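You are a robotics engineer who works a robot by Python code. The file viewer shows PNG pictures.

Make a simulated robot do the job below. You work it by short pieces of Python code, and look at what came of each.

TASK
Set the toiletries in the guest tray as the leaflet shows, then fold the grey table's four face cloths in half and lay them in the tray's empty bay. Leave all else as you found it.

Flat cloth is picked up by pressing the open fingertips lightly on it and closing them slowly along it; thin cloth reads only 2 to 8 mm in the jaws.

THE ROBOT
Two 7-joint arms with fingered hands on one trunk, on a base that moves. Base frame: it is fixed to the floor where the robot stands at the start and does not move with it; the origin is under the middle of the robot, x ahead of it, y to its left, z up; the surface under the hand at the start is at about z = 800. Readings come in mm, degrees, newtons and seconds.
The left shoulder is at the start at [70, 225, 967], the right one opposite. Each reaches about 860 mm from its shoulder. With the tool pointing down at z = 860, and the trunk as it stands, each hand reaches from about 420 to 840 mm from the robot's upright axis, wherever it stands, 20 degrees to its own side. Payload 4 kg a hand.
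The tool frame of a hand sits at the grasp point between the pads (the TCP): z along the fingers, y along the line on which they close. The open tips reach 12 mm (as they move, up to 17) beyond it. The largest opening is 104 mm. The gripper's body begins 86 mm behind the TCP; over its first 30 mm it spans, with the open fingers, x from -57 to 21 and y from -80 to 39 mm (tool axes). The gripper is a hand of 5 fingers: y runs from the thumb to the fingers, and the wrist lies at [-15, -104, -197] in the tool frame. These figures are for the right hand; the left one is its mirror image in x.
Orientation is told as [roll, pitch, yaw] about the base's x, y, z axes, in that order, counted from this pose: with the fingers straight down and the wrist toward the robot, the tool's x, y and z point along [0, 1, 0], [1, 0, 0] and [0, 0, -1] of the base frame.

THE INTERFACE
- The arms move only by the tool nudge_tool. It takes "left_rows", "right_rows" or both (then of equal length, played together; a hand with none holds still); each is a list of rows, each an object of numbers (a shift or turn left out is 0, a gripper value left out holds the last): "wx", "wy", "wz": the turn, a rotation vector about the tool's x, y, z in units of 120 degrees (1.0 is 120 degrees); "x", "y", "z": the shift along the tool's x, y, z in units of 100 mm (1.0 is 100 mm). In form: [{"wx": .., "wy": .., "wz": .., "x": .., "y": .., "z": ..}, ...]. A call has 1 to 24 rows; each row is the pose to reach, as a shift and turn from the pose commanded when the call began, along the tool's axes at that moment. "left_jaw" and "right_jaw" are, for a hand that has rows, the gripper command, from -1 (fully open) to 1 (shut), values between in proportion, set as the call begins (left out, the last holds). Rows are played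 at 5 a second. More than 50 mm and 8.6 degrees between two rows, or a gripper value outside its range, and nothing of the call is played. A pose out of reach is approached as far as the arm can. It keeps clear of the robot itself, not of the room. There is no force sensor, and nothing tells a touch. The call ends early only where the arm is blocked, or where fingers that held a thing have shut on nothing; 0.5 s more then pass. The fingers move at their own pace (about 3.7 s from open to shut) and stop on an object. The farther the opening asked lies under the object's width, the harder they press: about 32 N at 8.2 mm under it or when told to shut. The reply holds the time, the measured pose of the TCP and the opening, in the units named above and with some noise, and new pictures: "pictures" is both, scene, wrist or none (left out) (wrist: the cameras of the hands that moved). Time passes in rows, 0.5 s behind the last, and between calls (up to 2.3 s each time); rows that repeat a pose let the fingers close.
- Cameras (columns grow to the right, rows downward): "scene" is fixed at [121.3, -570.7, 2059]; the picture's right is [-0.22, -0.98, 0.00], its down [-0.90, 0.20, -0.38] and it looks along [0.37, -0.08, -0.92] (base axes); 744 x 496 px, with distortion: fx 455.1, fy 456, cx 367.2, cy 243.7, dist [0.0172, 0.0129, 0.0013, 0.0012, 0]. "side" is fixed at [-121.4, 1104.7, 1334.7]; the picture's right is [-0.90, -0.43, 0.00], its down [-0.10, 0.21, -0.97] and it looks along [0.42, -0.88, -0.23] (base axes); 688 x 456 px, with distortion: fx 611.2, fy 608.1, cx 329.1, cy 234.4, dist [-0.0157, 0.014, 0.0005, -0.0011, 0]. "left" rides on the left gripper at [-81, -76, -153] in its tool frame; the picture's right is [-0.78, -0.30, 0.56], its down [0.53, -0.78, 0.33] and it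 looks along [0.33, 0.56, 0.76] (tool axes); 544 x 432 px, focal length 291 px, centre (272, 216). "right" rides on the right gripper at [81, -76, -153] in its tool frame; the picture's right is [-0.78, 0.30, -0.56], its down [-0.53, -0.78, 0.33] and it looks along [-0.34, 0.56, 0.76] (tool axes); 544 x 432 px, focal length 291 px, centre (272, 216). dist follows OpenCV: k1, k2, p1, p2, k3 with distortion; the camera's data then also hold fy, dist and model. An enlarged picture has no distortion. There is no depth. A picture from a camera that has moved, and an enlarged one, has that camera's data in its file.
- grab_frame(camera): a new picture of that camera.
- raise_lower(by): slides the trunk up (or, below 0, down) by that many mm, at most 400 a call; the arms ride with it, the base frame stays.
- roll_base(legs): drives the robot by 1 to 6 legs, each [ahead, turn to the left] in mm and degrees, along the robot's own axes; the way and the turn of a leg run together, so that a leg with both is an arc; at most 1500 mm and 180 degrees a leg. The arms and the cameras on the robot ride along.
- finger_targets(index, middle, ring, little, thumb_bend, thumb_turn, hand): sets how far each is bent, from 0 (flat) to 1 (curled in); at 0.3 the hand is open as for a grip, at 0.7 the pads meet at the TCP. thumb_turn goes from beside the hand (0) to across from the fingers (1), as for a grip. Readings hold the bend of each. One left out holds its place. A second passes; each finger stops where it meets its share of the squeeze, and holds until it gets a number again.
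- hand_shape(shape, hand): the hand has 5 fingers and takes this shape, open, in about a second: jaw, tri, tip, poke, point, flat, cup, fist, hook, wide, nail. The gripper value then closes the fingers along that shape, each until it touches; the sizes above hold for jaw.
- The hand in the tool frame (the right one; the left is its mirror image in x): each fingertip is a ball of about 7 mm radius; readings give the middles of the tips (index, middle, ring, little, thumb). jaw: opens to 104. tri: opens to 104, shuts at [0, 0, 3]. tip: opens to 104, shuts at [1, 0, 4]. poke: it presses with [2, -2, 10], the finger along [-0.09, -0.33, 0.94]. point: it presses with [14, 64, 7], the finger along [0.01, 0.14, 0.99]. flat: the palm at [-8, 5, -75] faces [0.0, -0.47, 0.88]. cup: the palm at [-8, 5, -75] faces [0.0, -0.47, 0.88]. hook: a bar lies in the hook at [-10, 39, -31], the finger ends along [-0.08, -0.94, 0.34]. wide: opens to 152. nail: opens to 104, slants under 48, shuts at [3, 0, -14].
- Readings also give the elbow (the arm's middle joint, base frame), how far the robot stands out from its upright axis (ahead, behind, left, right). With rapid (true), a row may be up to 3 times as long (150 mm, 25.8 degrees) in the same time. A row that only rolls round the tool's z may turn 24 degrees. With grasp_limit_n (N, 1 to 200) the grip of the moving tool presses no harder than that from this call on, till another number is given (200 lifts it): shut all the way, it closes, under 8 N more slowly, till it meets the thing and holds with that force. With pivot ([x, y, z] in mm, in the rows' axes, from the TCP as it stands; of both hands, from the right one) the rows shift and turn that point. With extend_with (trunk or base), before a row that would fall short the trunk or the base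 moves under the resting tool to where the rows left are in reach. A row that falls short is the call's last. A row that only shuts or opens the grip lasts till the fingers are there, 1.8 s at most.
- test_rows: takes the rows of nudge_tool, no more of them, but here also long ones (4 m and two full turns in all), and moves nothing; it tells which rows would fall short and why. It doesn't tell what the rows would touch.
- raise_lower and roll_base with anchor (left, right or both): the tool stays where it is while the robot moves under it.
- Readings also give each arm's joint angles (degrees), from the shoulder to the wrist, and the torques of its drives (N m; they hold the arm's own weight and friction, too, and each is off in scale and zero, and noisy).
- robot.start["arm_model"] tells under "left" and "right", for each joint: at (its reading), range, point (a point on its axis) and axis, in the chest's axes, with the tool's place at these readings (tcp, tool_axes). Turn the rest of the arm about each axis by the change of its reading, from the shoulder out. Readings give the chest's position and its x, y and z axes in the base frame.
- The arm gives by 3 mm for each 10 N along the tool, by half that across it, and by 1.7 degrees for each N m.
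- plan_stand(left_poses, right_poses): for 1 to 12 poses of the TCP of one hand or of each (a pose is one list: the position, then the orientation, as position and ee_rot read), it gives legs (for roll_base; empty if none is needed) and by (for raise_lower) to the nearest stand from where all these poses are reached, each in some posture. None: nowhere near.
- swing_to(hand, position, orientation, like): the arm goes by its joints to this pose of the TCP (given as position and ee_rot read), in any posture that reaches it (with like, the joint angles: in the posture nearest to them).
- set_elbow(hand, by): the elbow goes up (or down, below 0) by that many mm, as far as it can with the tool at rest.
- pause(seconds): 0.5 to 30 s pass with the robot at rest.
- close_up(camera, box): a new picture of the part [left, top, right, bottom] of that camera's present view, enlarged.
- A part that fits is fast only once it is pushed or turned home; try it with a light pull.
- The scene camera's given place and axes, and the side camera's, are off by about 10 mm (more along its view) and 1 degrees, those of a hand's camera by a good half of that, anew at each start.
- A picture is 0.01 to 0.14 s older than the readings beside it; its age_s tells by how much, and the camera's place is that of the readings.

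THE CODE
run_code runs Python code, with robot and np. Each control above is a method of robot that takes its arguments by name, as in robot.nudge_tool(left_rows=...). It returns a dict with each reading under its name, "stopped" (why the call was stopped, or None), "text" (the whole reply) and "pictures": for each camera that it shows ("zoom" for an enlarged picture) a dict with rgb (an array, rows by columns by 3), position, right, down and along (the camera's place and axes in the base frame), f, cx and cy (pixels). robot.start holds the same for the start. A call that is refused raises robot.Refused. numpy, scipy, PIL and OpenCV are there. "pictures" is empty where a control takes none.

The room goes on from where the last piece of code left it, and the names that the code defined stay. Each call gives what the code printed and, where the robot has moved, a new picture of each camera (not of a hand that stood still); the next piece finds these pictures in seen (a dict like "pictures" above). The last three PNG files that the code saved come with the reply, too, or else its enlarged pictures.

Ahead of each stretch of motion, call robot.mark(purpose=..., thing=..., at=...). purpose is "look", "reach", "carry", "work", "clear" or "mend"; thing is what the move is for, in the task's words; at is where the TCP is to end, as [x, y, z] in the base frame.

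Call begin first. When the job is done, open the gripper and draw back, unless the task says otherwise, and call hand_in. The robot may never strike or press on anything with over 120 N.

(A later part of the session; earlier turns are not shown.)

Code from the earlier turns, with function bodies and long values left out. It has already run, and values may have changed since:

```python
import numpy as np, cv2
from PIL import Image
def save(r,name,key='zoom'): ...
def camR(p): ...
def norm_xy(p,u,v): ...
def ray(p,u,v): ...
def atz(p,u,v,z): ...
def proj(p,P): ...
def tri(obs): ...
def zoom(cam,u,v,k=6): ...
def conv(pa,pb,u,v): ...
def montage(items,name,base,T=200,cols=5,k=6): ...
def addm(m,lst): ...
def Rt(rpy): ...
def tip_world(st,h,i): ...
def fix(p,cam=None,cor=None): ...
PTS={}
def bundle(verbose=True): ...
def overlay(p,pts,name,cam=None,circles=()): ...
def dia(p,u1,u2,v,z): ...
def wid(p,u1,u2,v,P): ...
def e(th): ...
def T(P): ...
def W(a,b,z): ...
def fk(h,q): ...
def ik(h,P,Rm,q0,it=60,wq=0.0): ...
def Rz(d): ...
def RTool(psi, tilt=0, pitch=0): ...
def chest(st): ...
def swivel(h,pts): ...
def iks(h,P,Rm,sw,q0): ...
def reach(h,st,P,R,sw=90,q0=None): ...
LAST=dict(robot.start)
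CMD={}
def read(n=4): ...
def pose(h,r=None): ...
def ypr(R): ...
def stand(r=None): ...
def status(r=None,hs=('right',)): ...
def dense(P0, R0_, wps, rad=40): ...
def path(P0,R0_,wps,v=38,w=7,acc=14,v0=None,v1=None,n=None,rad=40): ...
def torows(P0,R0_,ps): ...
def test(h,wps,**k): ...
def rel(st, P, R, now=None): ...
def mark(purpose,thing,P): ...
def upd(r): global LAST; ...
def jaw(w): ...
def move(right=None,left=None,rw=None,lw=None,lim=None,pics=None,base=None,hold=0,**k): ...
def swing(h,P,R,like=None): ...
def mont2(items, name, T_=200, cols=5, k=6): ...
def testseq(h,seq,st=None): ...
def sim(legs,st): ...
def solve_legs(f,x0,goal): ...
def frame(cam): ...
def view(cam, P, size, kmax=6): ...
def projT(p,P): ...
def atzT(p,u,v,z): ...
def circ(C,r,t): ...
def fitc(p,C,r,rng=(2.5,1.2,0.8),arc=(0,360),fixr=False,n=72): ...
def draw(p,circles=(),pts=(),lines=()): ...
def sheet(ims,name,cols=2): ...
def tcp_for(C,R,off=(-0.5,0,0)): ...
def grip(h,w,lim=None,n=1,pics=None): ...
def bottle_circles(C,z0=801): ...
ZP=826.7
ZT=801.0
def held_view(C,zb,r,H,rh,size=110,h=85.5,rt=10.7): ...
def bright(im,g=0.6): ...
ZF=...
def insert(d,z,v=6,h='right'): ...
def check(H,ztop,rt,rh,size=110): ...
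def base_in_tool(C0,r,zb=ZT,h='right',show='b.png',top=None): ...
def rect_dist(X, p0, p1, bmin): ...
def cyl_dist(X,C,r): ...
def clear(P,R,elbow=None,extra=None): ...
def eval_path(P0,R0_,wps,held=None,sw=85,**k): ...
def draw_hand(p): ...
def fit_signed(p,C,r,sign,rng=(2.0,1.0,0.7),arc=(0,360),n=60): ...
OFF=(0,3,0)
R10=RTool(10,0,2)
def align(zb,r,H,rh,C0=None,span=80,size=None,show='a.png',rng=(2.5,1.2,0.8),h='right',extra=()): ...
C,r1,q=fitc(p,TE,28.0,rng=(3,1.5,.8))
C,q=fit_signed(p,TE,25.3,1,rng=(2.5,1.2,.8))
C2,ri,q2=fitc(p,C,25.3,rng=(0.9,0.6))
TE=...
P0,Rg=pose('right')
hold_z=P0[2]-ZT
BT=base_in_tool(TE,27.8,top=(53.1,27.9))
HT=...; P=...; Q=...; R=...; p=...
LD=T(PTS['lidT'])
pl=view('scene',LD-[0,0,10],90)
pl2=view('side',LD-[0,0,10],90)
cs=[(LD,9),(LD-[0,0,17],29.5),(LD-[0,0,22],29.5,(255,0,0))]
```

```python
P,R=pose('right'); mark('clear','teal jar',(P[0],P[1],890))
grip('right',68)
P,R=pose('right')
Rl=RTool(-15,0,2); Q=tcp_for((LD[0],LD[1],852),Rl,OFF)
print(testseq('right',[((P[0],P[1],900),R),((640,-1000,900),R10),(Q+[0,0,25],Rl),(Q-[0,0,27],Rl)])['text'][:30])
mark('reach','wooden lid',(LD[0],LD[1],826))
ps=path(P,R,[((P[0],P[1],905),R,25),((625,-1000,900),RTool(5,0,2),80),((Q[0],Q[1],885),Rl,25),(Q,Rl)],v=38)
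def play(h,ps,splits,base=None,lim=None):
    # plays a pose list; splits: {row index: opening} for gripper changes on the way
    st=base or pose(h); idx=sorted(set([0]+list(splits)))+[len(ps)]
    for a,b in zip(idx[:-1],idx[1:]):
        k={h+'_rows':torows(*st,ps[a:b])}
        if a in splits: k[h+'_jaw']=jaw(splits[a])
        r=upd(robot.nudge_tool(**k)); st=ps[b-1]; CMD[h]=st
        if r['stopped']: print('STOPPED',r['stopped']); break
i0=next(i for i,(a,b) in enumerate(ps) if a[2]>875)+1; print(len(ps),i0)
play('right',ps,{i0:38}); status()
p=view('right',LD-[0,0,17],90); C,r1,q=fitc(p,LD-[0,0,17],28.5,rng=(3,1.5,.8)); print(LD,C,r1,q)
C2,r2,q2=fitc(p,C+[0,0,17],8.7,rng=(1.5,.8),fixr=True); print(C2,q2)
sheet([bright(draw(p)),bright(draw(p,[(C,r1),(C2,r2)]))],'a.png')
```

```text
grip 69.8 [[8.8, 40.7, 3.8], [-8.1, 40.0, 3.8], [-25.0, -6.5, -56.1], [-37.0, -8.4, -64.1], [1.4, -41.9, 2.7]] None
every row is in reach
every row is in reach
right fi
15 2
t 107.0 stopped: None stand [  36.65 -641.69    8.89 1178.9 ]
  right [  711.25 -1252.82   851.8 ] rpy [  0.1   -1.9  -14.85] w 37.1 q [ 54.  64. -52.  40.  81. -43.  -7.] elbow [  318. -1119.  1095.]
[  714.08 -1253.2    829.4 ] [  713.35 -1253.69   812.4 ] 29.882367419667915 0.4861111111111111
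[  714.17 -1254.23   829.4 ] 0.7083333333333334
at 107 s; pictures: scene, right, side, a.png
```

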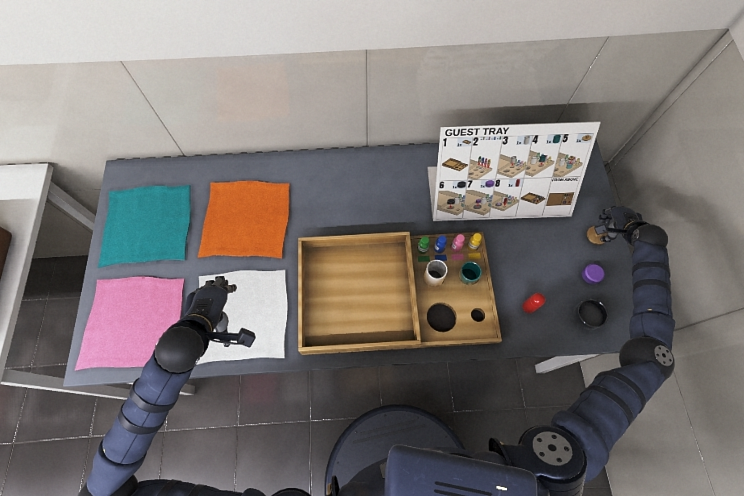

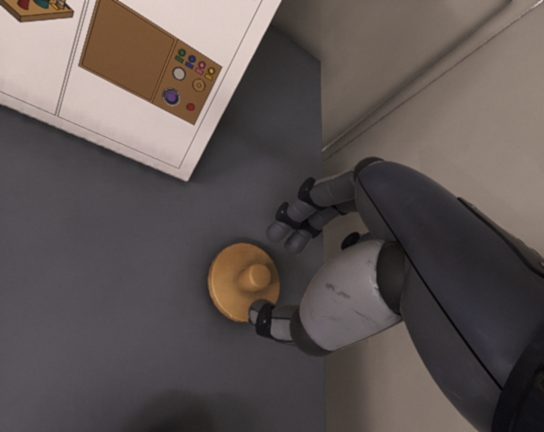

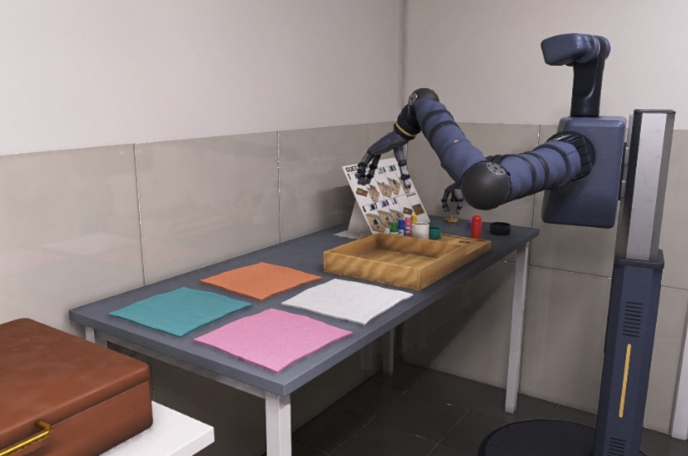

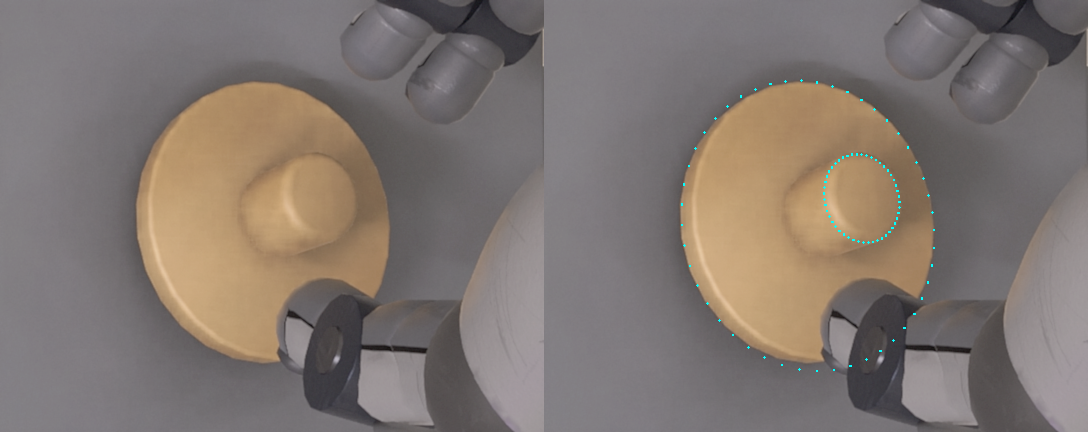

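```python
LD=np.array([714.4,-1254.5,829.4])
move(right=[(tcp_for((LD[0],LD[1],826),Rl,OFF),Rl)],v=10,acc=6,v1=2)
grip('right',0,lim=9); status()
P0,Rg=pose('right'); hold_z=P0[2]-ZT
p=view('right',LD-[0,0,17],90); cam=T(fix(p)['position']); be=np.degrees(np.arctan2(cam[1]-LD[1],cam[0]-LD[0]))
Cb,rb,qb=fitc(p,(LD[0],LD[1],807),28.7,rng=(2,1,.7),arc=(be-85,be+60)); print(Cb,rb,qb)
sheet([bright(draw(p,[(Cb,rb),(LD,8.7)])),draw(view('side',LD,100),[(Cb,rb)]).crop((144,26,544,426))],'a.png')
```

```text
grip 7.9 [[9.0, 10.7, 4.9], [-8.7, 11.8, 4.3], [-24.9, -6.6, -59.9], [-35.4, -7.2, -65.5], [-0.4, -14.1, 2.2]] None
t 110.1 stopped: None stand [  36.84 -641.56    8.89 1178.9 ]
  right [  711.73 -1253.25   826.1 ] rpy [ -0.    -1.9  -14.85] w 7.9 q [ 52.  62. -50.  36.  82. -40. -10.] elbow [  325. -1110.  1083.]
[  713.86 -1255.     807.  ] 28.832078500735346 1.0
at 110 s; pictures: scene, right, side, a.png
```

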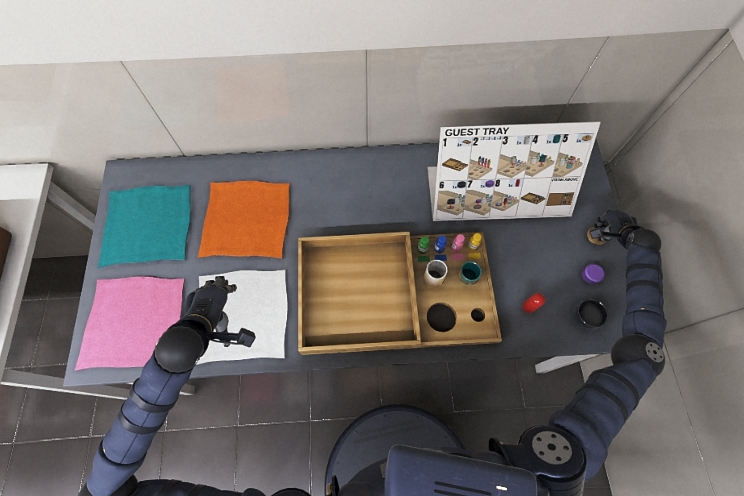

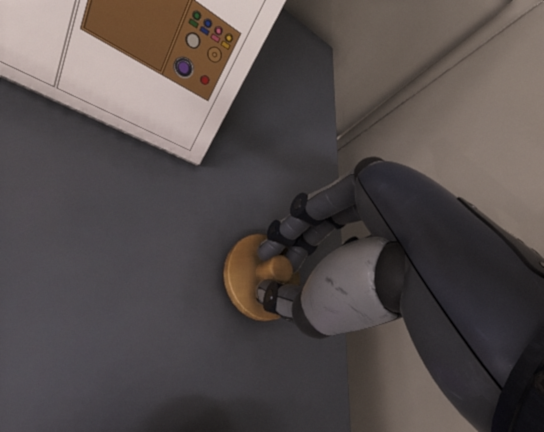

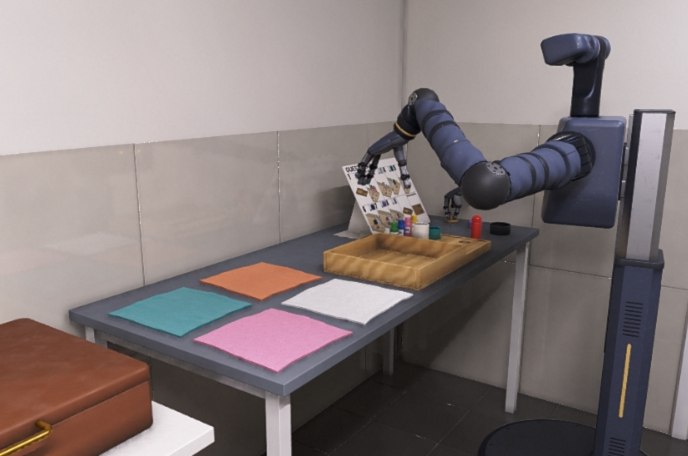

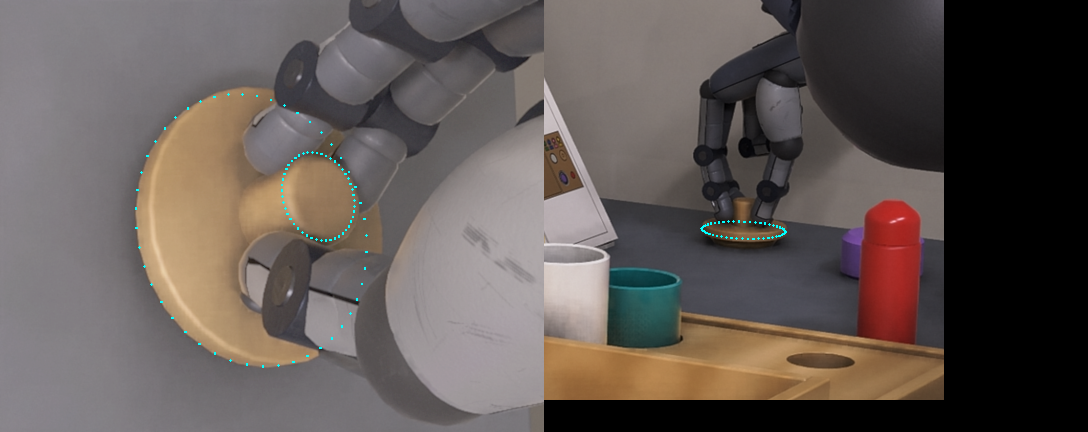

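```python
BT=Rg.T@(Cb-P0); print(BT)
ZJ=860.3
ps_=view('scene',(607,-853.6,ZJ),100); J,q=fit_signed(ps_,(607,-853.6,ZJ),25.35,1,rng=(2.5,1.2,.8)); print('jar (scene)',J,q)
J=J+[0.6,0.5,0]
Q=tcp_for((J[0],J[1],ZJ+12),R10,BT)
mark('carry','wooden lid',(Q[0],Q[1],Q[2]-12))
move(right=[((P0[0],P0[1],900),Rg,40),((Q[0]+3,Q[1]-10,915),R10,16),(Q,R10)],v=34,acc=10); status()
P,R=pose('right'); X=P+R@BT
p=view('right',(X+J)/2,95); cam=T(fix(p)['position']); be=np.degrees(np.arctan2(cam[1]-X[1],cam[0]-X[0]))
Cb,rb,qb=fitc(p,X,28.8,rng=(2.5,1,.7),arc=(be-85,be+60),fixr=True); print('lid',Cb,qb)
Cj,rj,qj=fitc(p,J,27.9,rng=(1.5,1,.7),arc=(be-60,be+60),fixr=True); print('jar',Cj,qj)
pz=view('side',J+[0,0,10],100)
sheet([bright(draw(p)),bright(draw(p,[(Cb,28.8),(Cj,27.9,(255,255,0))])),draw(pz,[(Cb,28.8)]).crop((194,76,494,376)).resize((432,432))],'a.png',3)
```

```text
[-1.15  1.88 19.17]
jar (scene) [ 607.68 -852.87  860.3 ] 0.5333333333333333
t 114.0 stopped: None stand [  37.02 -641.43    8.89 1180.7 ]
  right [ 607.27 -851.04  889.6 ] rpy [-0.2  -2.    9.85] w 7.4 q [ 48.  66. -58. 116.  43. -64.  52.] elbow [  304. -1125.  1088.]
lid [ 610.16 -851.26  870.51] 0.9722222222222222
jar [ 608.53 -852.53  860.3 ] 0.9583333333333334
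at 114 s; pictures: scene, right, side, a.png
```

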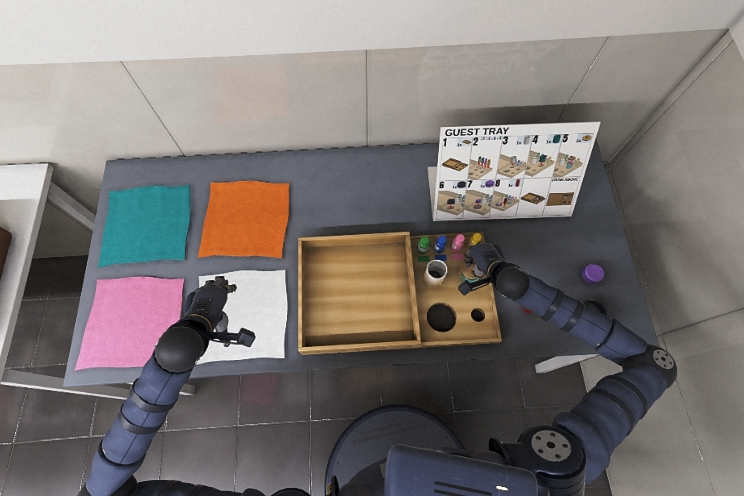

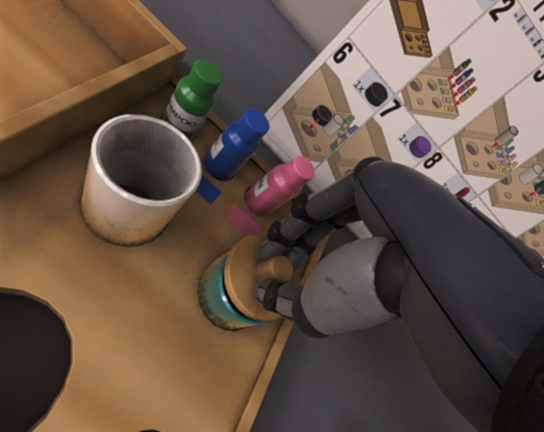

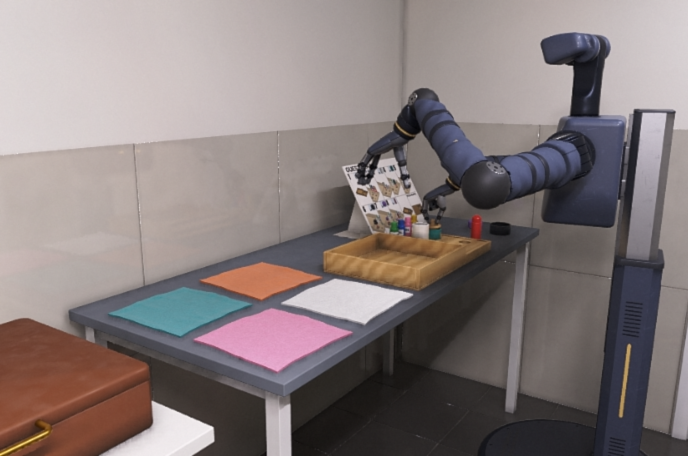

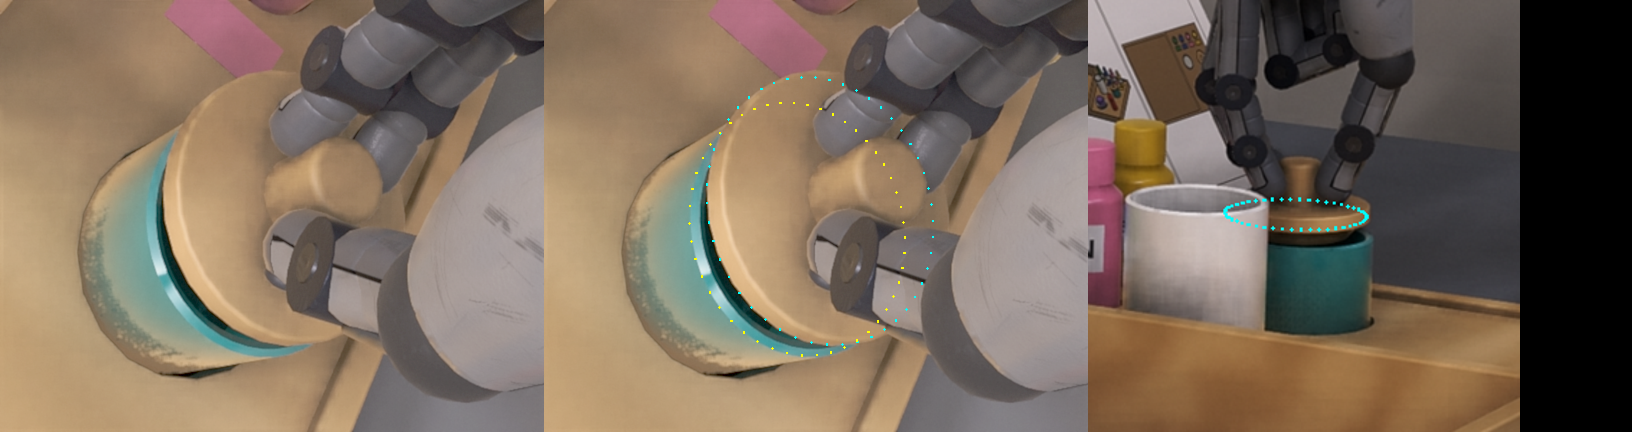

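```python
P,R=pose('right'); d=(Cj-Cb)[:2]
move(right=[((P[0]+d[0],P[1]+d[1],P[2]-0.8),R,1.0),((P[0]+d[0],P[1]+d[1],877.8),R)],v=4,acc=3,v0=1.5,v1=1.5); status()
p=view('right',Cj+[0,0,5],95); Cl=Cj+[0,0,0.5]
pz=view('side',J+[0,0,10],100)
sheet([bright(draw(p,[(Cl,28.8)])),draw(pz).crop((194,76,494,376)).resize((432,432))],'a.png',3)
DS=T(PTS['dishT']); print(DS)
```

```text
t 115.1 stopped: None stand [  36.1  -641.38    8.89 1180.8 ]
  right [ 605.64 -852.23  881.7 ] rpy [-0.1  -2.3   9.75] w 7.4 q [ 47.  66. -58. 116.  41. -62.  52.] elbow [  301. -1126.  1085.]
[  476.87 -1170.54   835.93]
at 115 s; pictures: scene, right, side, a.png
```

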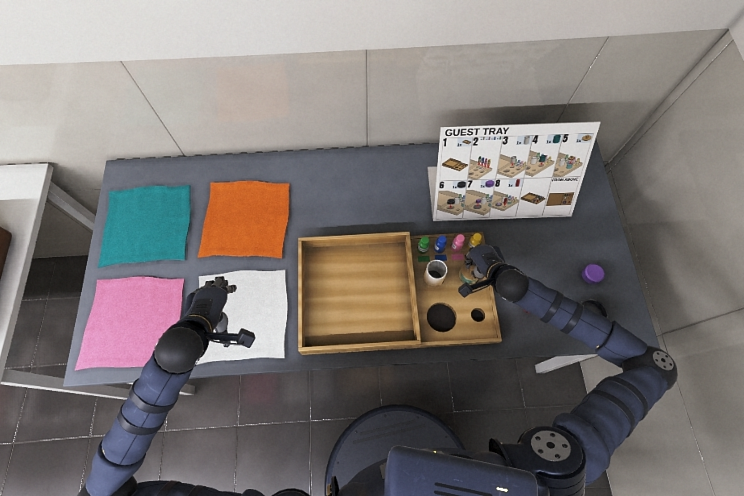

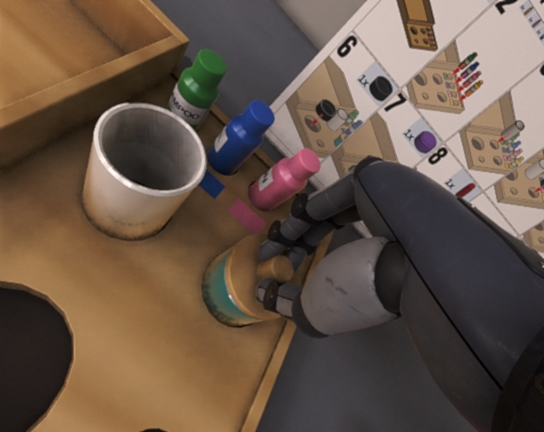

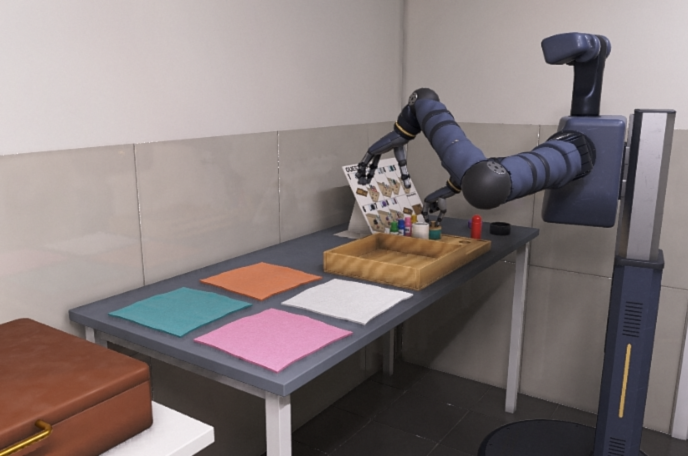

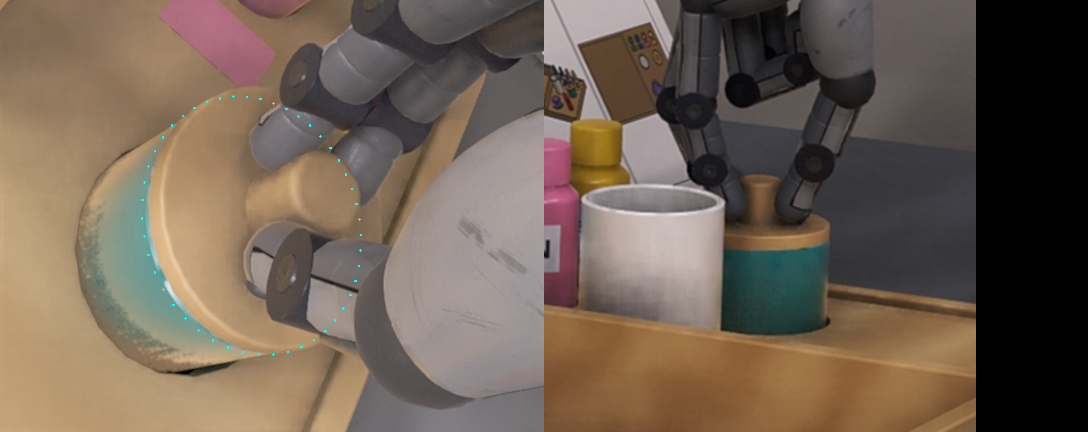

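```python
P,R=pose('right'); mark('clear','wooden lid',(P[0],P[1],920))
grip('right',30); status()
Rd=RTool(-10,0,2); Q=tcp_for((DS[0],DS[1],868),Rd,OFF)
mark('reach','black soap dish',(DS[0],DS[1],833))
P,R=CMD['right']; 
ps=path(P,R,[((P[0],P[1],925),R,22),((560,-1060,935),RTool(0,0,2),80),((Q[0]+3,Q[1]+3,915),Rd,30),(Q,Rd)],v=30,acc=10)
i0=next(i for i,(a,b) in enumerate(ps) if a[2]>905)+1; print(len(ps),i0)
play('right',ps,{i0:102},base=(P,R)); status()
p=view('right',DS,130); C,r1,q=fitc(p,DS,40,rng=(3,1.5,.8)); print(DS,C,r1,q)
pz=view('side',J+[0,0,10],100); pz2=view('scene',J,100)
sheet([bright(draw(p)),bright(draw(p,[(C,r1),(C*[1,1,0]+[0,0,ZT],r1)]))],'a.png')
sheet([draw(pz).crop((194,76,494,376)).resize((600,600)),draw(pz2,[((607.7,-852.9,ZJ+6),28.8),((607.7,-852.9,ZJ+23),8.7)]).crop((222,100,522,400)).resize((600,600))],'b.png')
```

```text
grip 32.8 [[8.7, 21.8, 4.1], [-8.9, 21.8, 4.2], [-24.2, -7.8, -58.2], [-36.1, -8.1, -61.8], [0.5, -27.2, 3.8]] None
t 116.6 stopped: None stand [  36.59 -641.3     8.89 1180.6 ]
  right [ 605.58 -851.83  879.9 ] rpy [-0.1  -2.1   9.75] w 32.8 q [ 47.  66. -58. 116.  41. -62.  52.] elbow [  302. -1126.  1085.]
17 2
t 121.0 stopped: None stand [  36.64 -641.59    8.89 1179.5 ]
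  right [  473.38 -1169.75   867.6 ] rpy [ 0.2  -2.2  -9.95] w 97.9 q [ 46. 112. -84. 110.  55. -17.  51.] elbow [  117. -1175.  1254.]
[  476.87 -1170.54   835.93] [  478.1  -1170.4    835.93] 39.42896019512929 0.5416666666666666
at 121 s; pictures: scene, right, side, a.png, b.png
```

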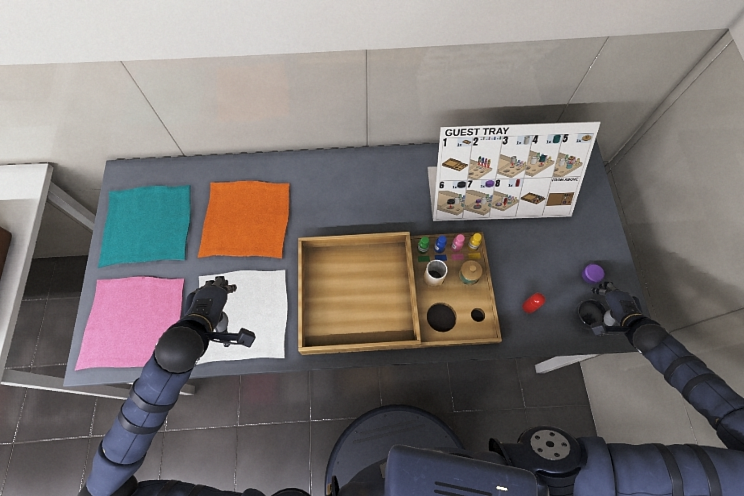

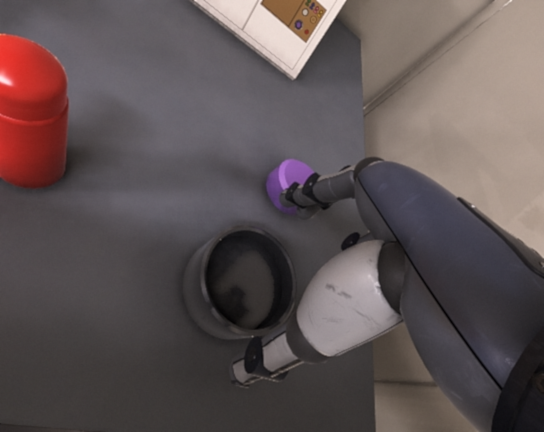

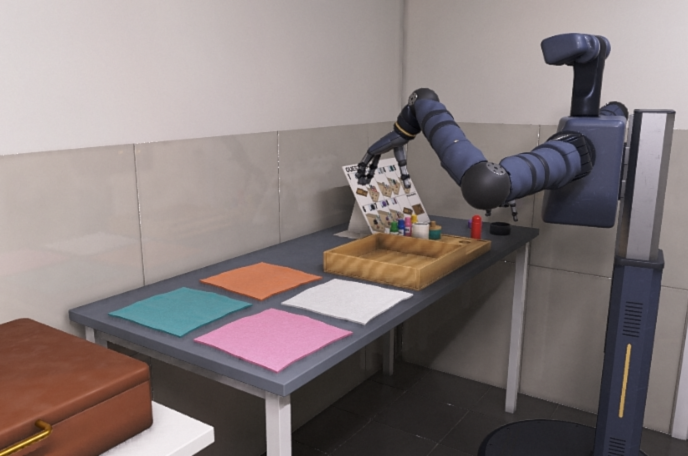

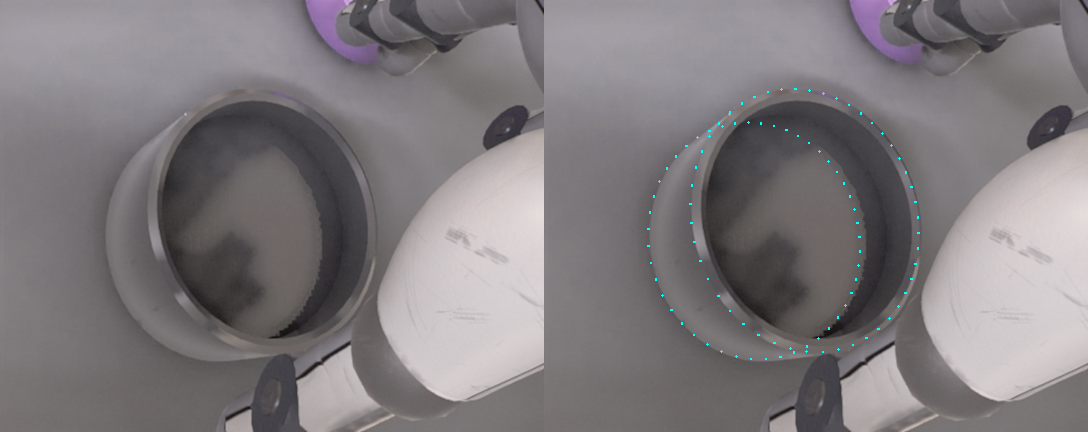

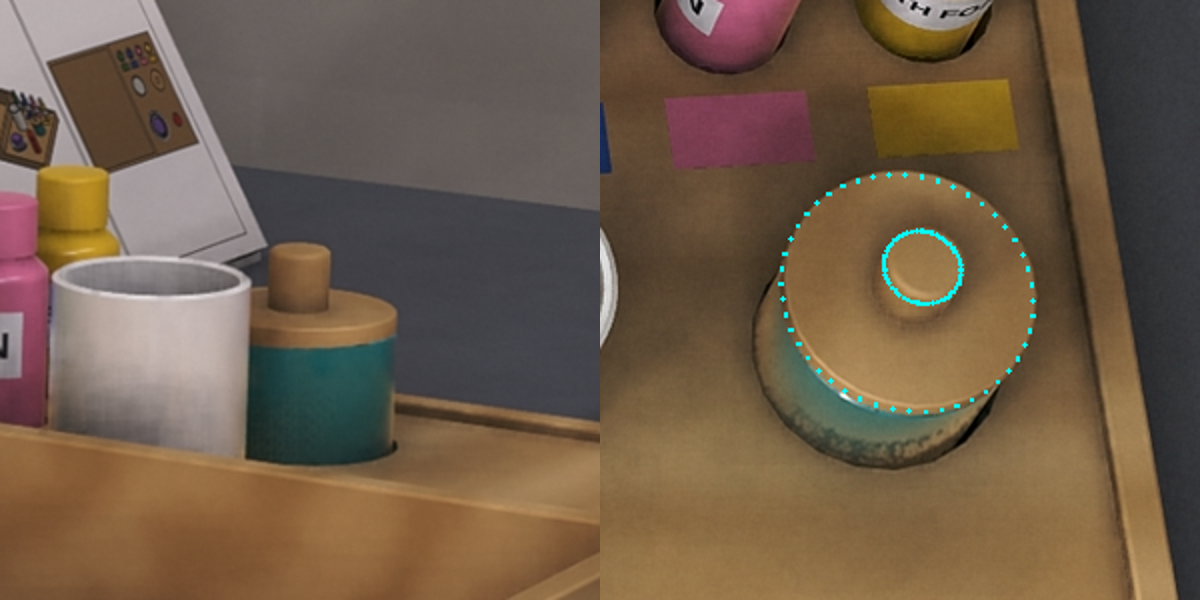

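```python
C,q=fit_signed(p,(478,-1170.4,835.9),36.5,1,rng=(2.5,1.2,.8)); C2,ri,q2=fitc(p,C,36.5,rng=(1.2,0.7)); print(C,q,C2,ri,q2)
if q2>0.5 and np.linalg.norm(C2-DS)<4: DS=C2
# lid height check in the side camera
pz=view('side',J+[0,0,10],100); draw(pz,[((608.2,-852.9,883.2),8.7),((608.2,-852.9,860.8),28.8)]).crop((244,126,444,326)).resize((800,800),Image.LANCZOS).save('c.png')
move(right=[(tcp_for((DS[0],DS[1],833),Rd,OFF),Rd)],v=14,acc=7)
grip('right',0,lim=16); status()
P0,Rg=pose('right'); hold_z=P0[2]-ZT
BT=base_in_tool(DS,40,top=(34.9,ri))
```

```text
[  477.17 -1171.04   835.9 ] 0.55 [  477.24 -1171.     835.9 ] 36.45506946781908 0.5277777777777778
grip 74.2 [[9.1, 46.3, 4.3], [-9.1, 45.2, 4.0], [-24.4, -7.0, -61.0], [-35.9, -8.9, -67.2], [-0.4, -40.8, 3.0]] None
t 124.3 stopped: None stand [  36.54 -641.61    8.89 1179.5 ]
  right [  474.14 -1171.25   833.5 ] rpy [ 0.1  -1.8  -9.95] w 74.2 q [ 50. 108. -91. 107.  46. -16.  57.] elbow [  128. -1179.  1231.]
base [  478.86 -1171.41   801.  ] 0.75 in tool [ 0.6   3.66 32.63]
at 124 s; pictures: scene, right, side, c.png, b.png
```

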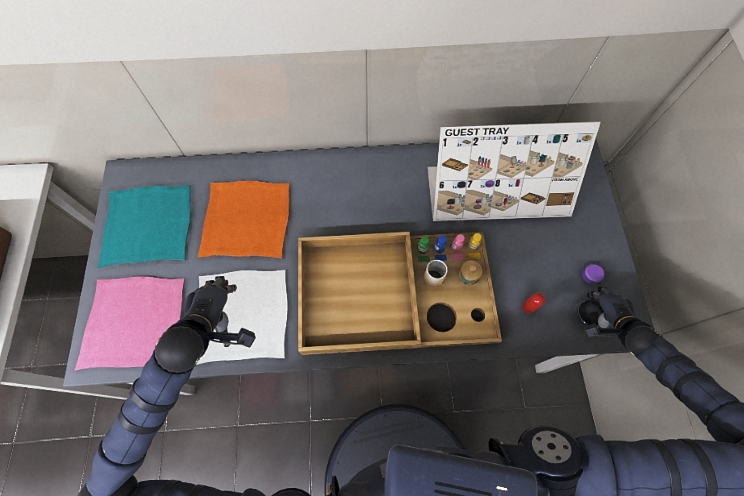

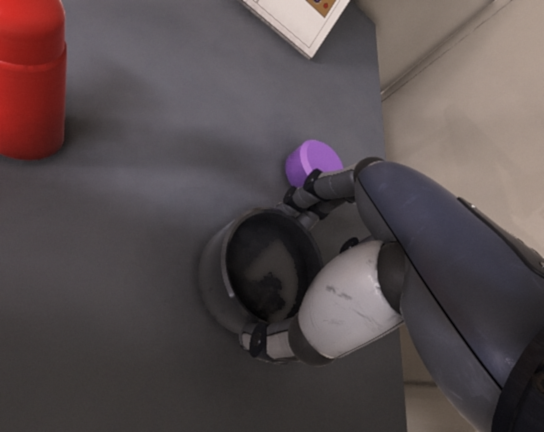

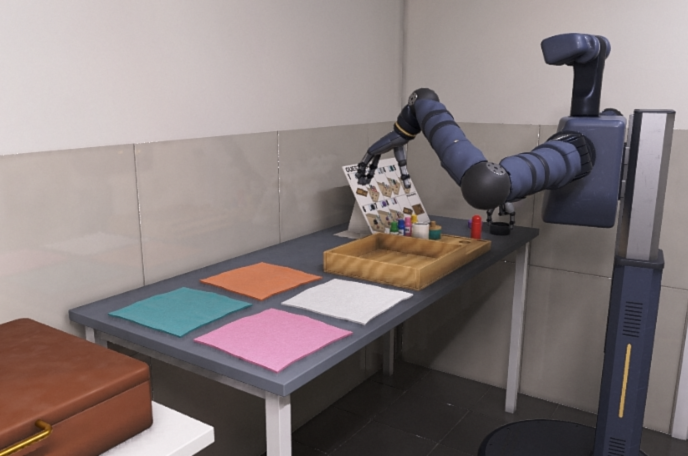

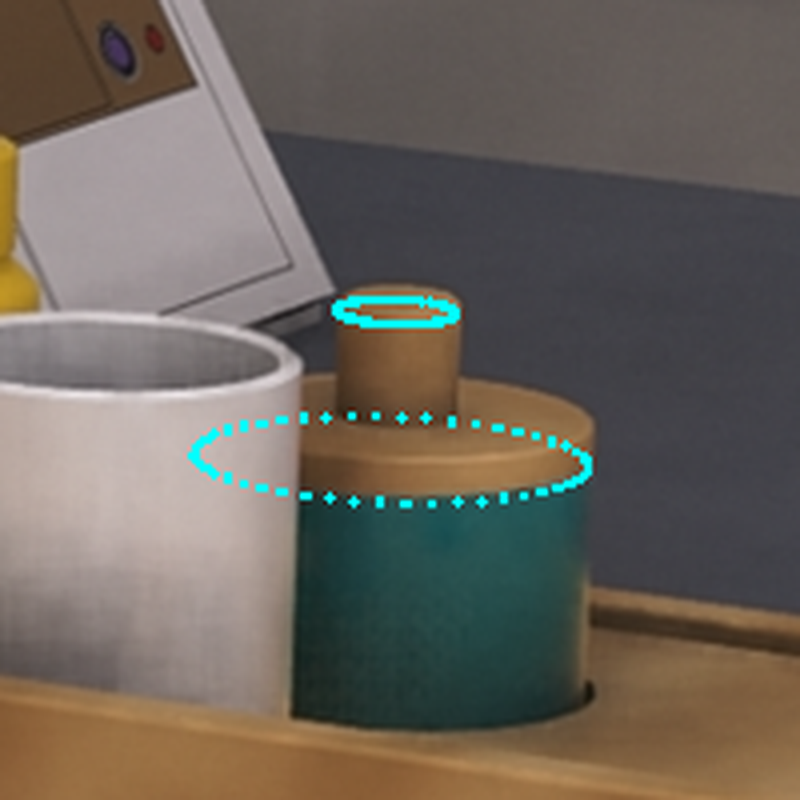

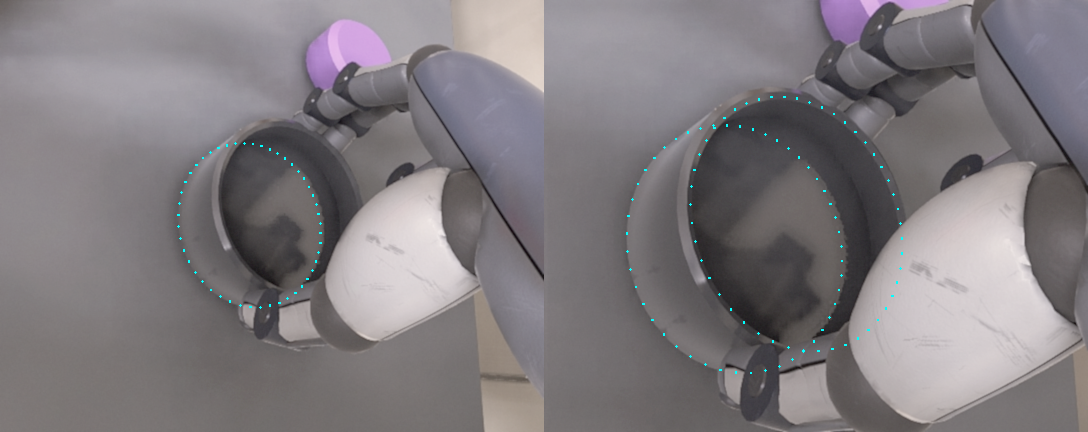

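```python
HD=np.array([492.1,-761.0,ZP]); Rp=RTool(-20,0.1,1.8)
Q=tcp_for((HD[0],HD[1],ZP+7),Rp,BT)
wps=[((P0[0],P0[1],950),Rg,45),((Q[0],Q[1],948),Rp,45),(Q,Rp)]
r=testseq('right',wps+[(Q-[0,0,27],Rp)])
if 'every row' in r['text']:
    mark('carry','black soap dish',(Q[0],Q[1],ZF+hold_z))
    move(right=wps,v=32,acc=9); status()
    P,R=pose('right'); X=P+R@BT
    d,Cb,Ch,p=align(X[2],40,HD,41.4,C0=X,span=70,rng=(1.5,1,.7))
    Ct,qt=fit_signed(p,X+[0,0,34.9],36.45,1,rng=(2,1,.7),arc=(-60,200)); print('top',Ct,qt,'X',X)
```

```text
every row is in reach
t 129.0 stopped: None stand [  36.85 -641.66    8.89 1179.4 ]
  right [ 488.38 -759.83  863.6 ] rpy [ -0.1   -1.8  -20.15] w 74.2 q [  53.   46.  -78.  133.   24. -108.  104.] elbow [  369. -1046.  1037.]
bottom [ 492.67 -760.92  831.1 ] 0.89 free r 39.61 [ 492.55 -760.48  831.1 ] hole [ 492.07 -762.83  826.7 ] 0.85 shift [-0.59 -1.91]
top [ 492.8  -761.26  866.  ] 0.38333333333333336 X [ 492.96 -760.93  831.1 ]
at 129 s; pictures: scene, right, side, a.png
```

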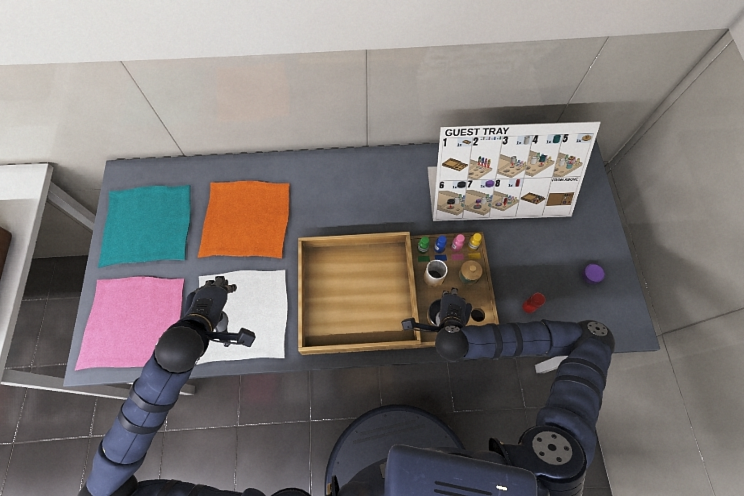

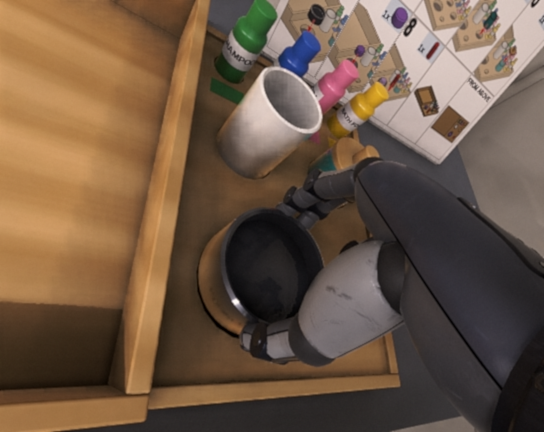

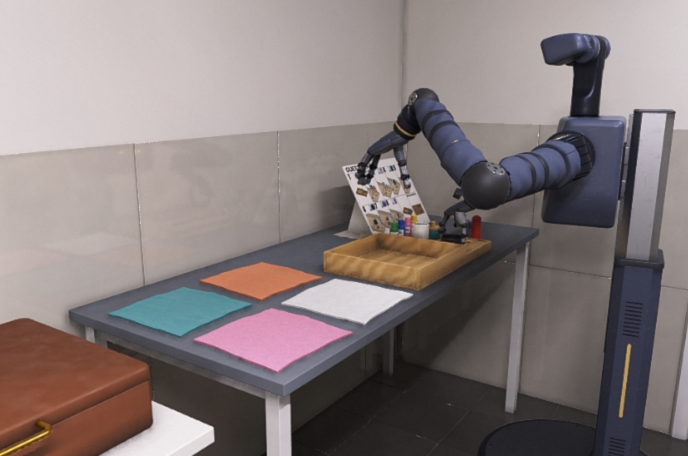

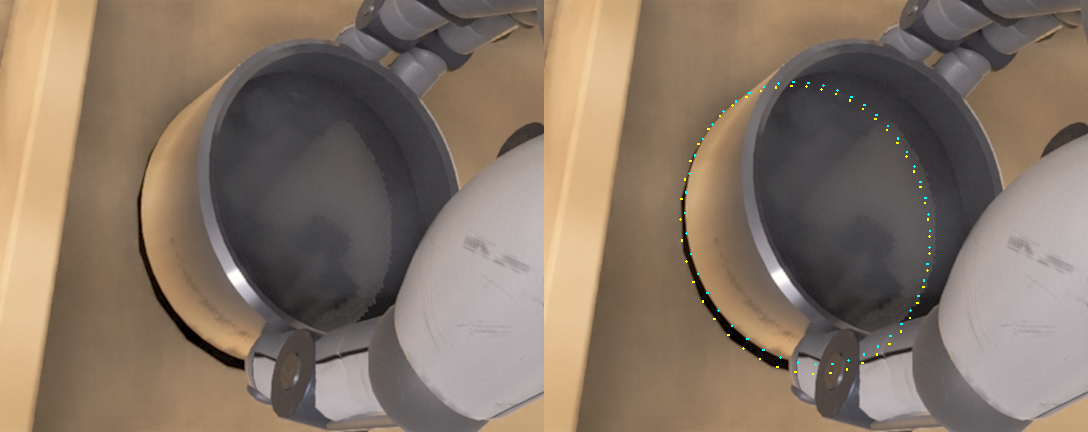

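```python
P,R=pose('right'); d=(-0.65,-1.7)
move(right=[((P[0]+d[0],P[1]+d[1],P[2]-0.5),R,1.0),((P[0]+d[0],P[1]+d[1],ZF+hold_z-0.3),R)],v=5,acc=3,v0=1.5,v1=2); status()
Hh=np.array([492.05,-762.6,ZP]); check(Hh,ZF+34.9,40,41.2,size=140)
SP=T(PTS['soapT']); print(SP)
```

```text
t 130.5 stopped: None stand [  36.33 -641.54    8.89 1179.5 ]
  right [ 487.97 -761.01  841.4 ] rpy [  0.    -1.9  -20.25] w 74.0 q [  51.   46.  -79.  131.   20. -105.  104.] elbow [  362. -1047.  1029.]
[  596.48 -1209.36   826.79]
at 130 s; pictures: scene, right, side, a.png
```

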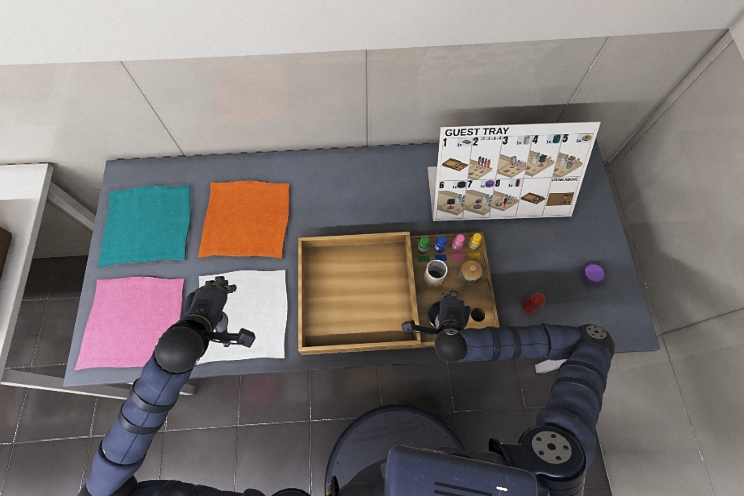

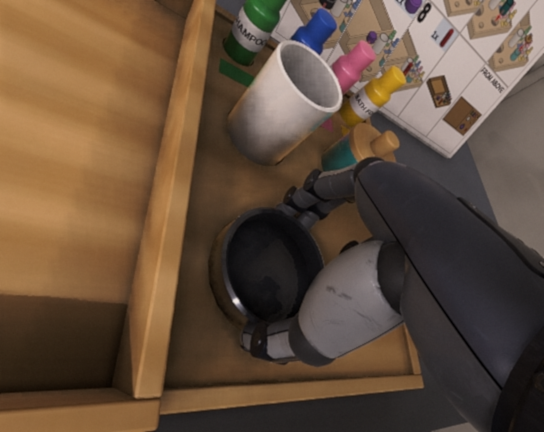

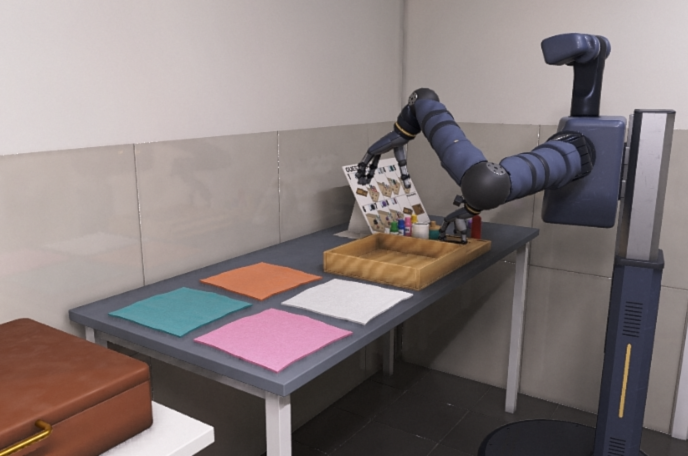

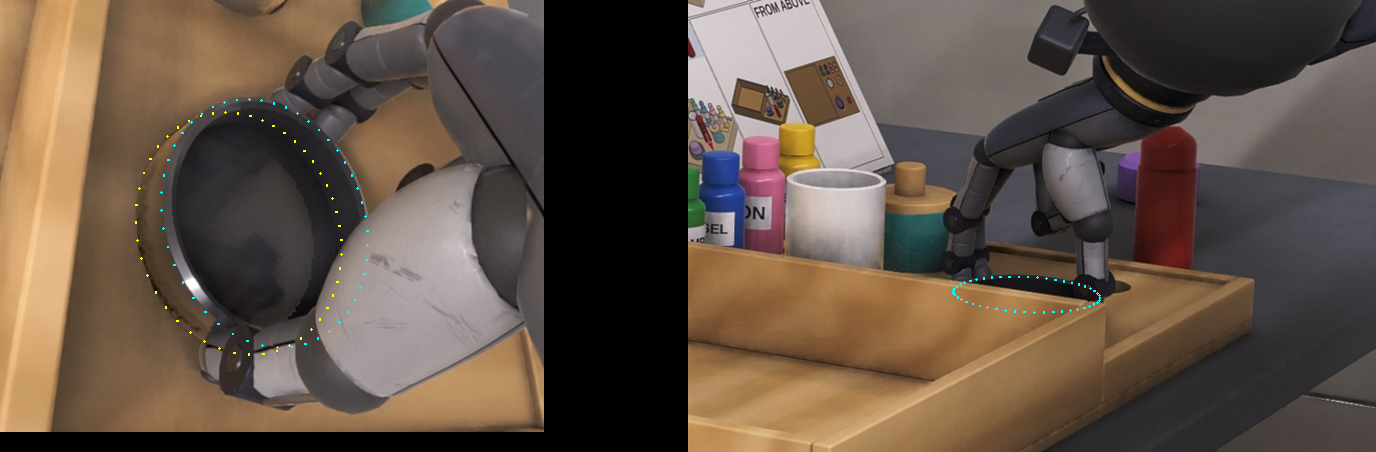

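```python
pd=view('right',Hh+[0,0,10],95)
cs=[(Hh+[0,0,16],36.45,(255,255,0))]+[(Hh+[0,0,z],36.45) for z in (3,)]+[(Hh+[0,0,-5],36.45,(255,0,0))]
sheet([bright(draw(pd),0.4),bright(draw(pd,cs),0.4)],'b.png')
P,R=pose('right'); mark('clear','black soap dish',(P[0],P[1],925))
grip('right',96)
Rs=RTool(-10,0,2); Q=tcp_for((SP[0],SP[1],852),Rs,OFF)
mark('reach','purple soap',(SP[0],SP[1],821))
P,R=pose('right')
ps=path(P,R,[((P[0],P[1],930),R,30),((565,-1050,930),Rs,80),((Q[0],Q[1]+5,900),Rs,35),(Q,Rs)],v=36,acc=12)
i0=next(i for i,(a,b) in enumerate(ps) if a[2]>880)+1; print(len(ps),i0)
play('right',ps,{i0:76}); status()
p=view('right',SP-[0,0,10],90); cam=T(fix(p)['position']); be=np.degrees(np.arctan2(cam[1]-SP[1],cam[0]-SP[0]))
C,r1,q=fitc(p,(SP[0],SP[1],ZT),28,rng=(3,1.5,.8),arc=(be-80,be+80)); print(SP,C,r1,q)
pz=view('scene',SP,100)
sheet([bright(draw(p)),bright(draw(p,[(C,r1),(C+[0,0,21],r1,(255,255,0)),(C+[0,0,26],24,(255,0,0))]))],'a.png')
```

```text
grip 96.5 [[8.8, 54.7, 4.1], [-9.8, 55.0, 4.1], [-25.1, -5.9, -56.5], [-37.3, -8.3, -63.3], [0.5, -56.2, 3.6]] None
19 3
t 136.8 stopped: None stand [  36.65 -641.69    8.89 1179.8 ]
  right [  592.96 -1209.05   852.  ] rpy [  0.    -2.1  -10.05] w 75.8 q [ 43.  92. -70.  83.  82. -26.  18.] elbow [  201. -1178.  1180.]
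[  596.48 -1209.36   826.79] [  595.44 -1211.17   801.  ] 27.14144683915279 1.0
at 137 s; pictures: scene, right, side, b.png, a.png
```

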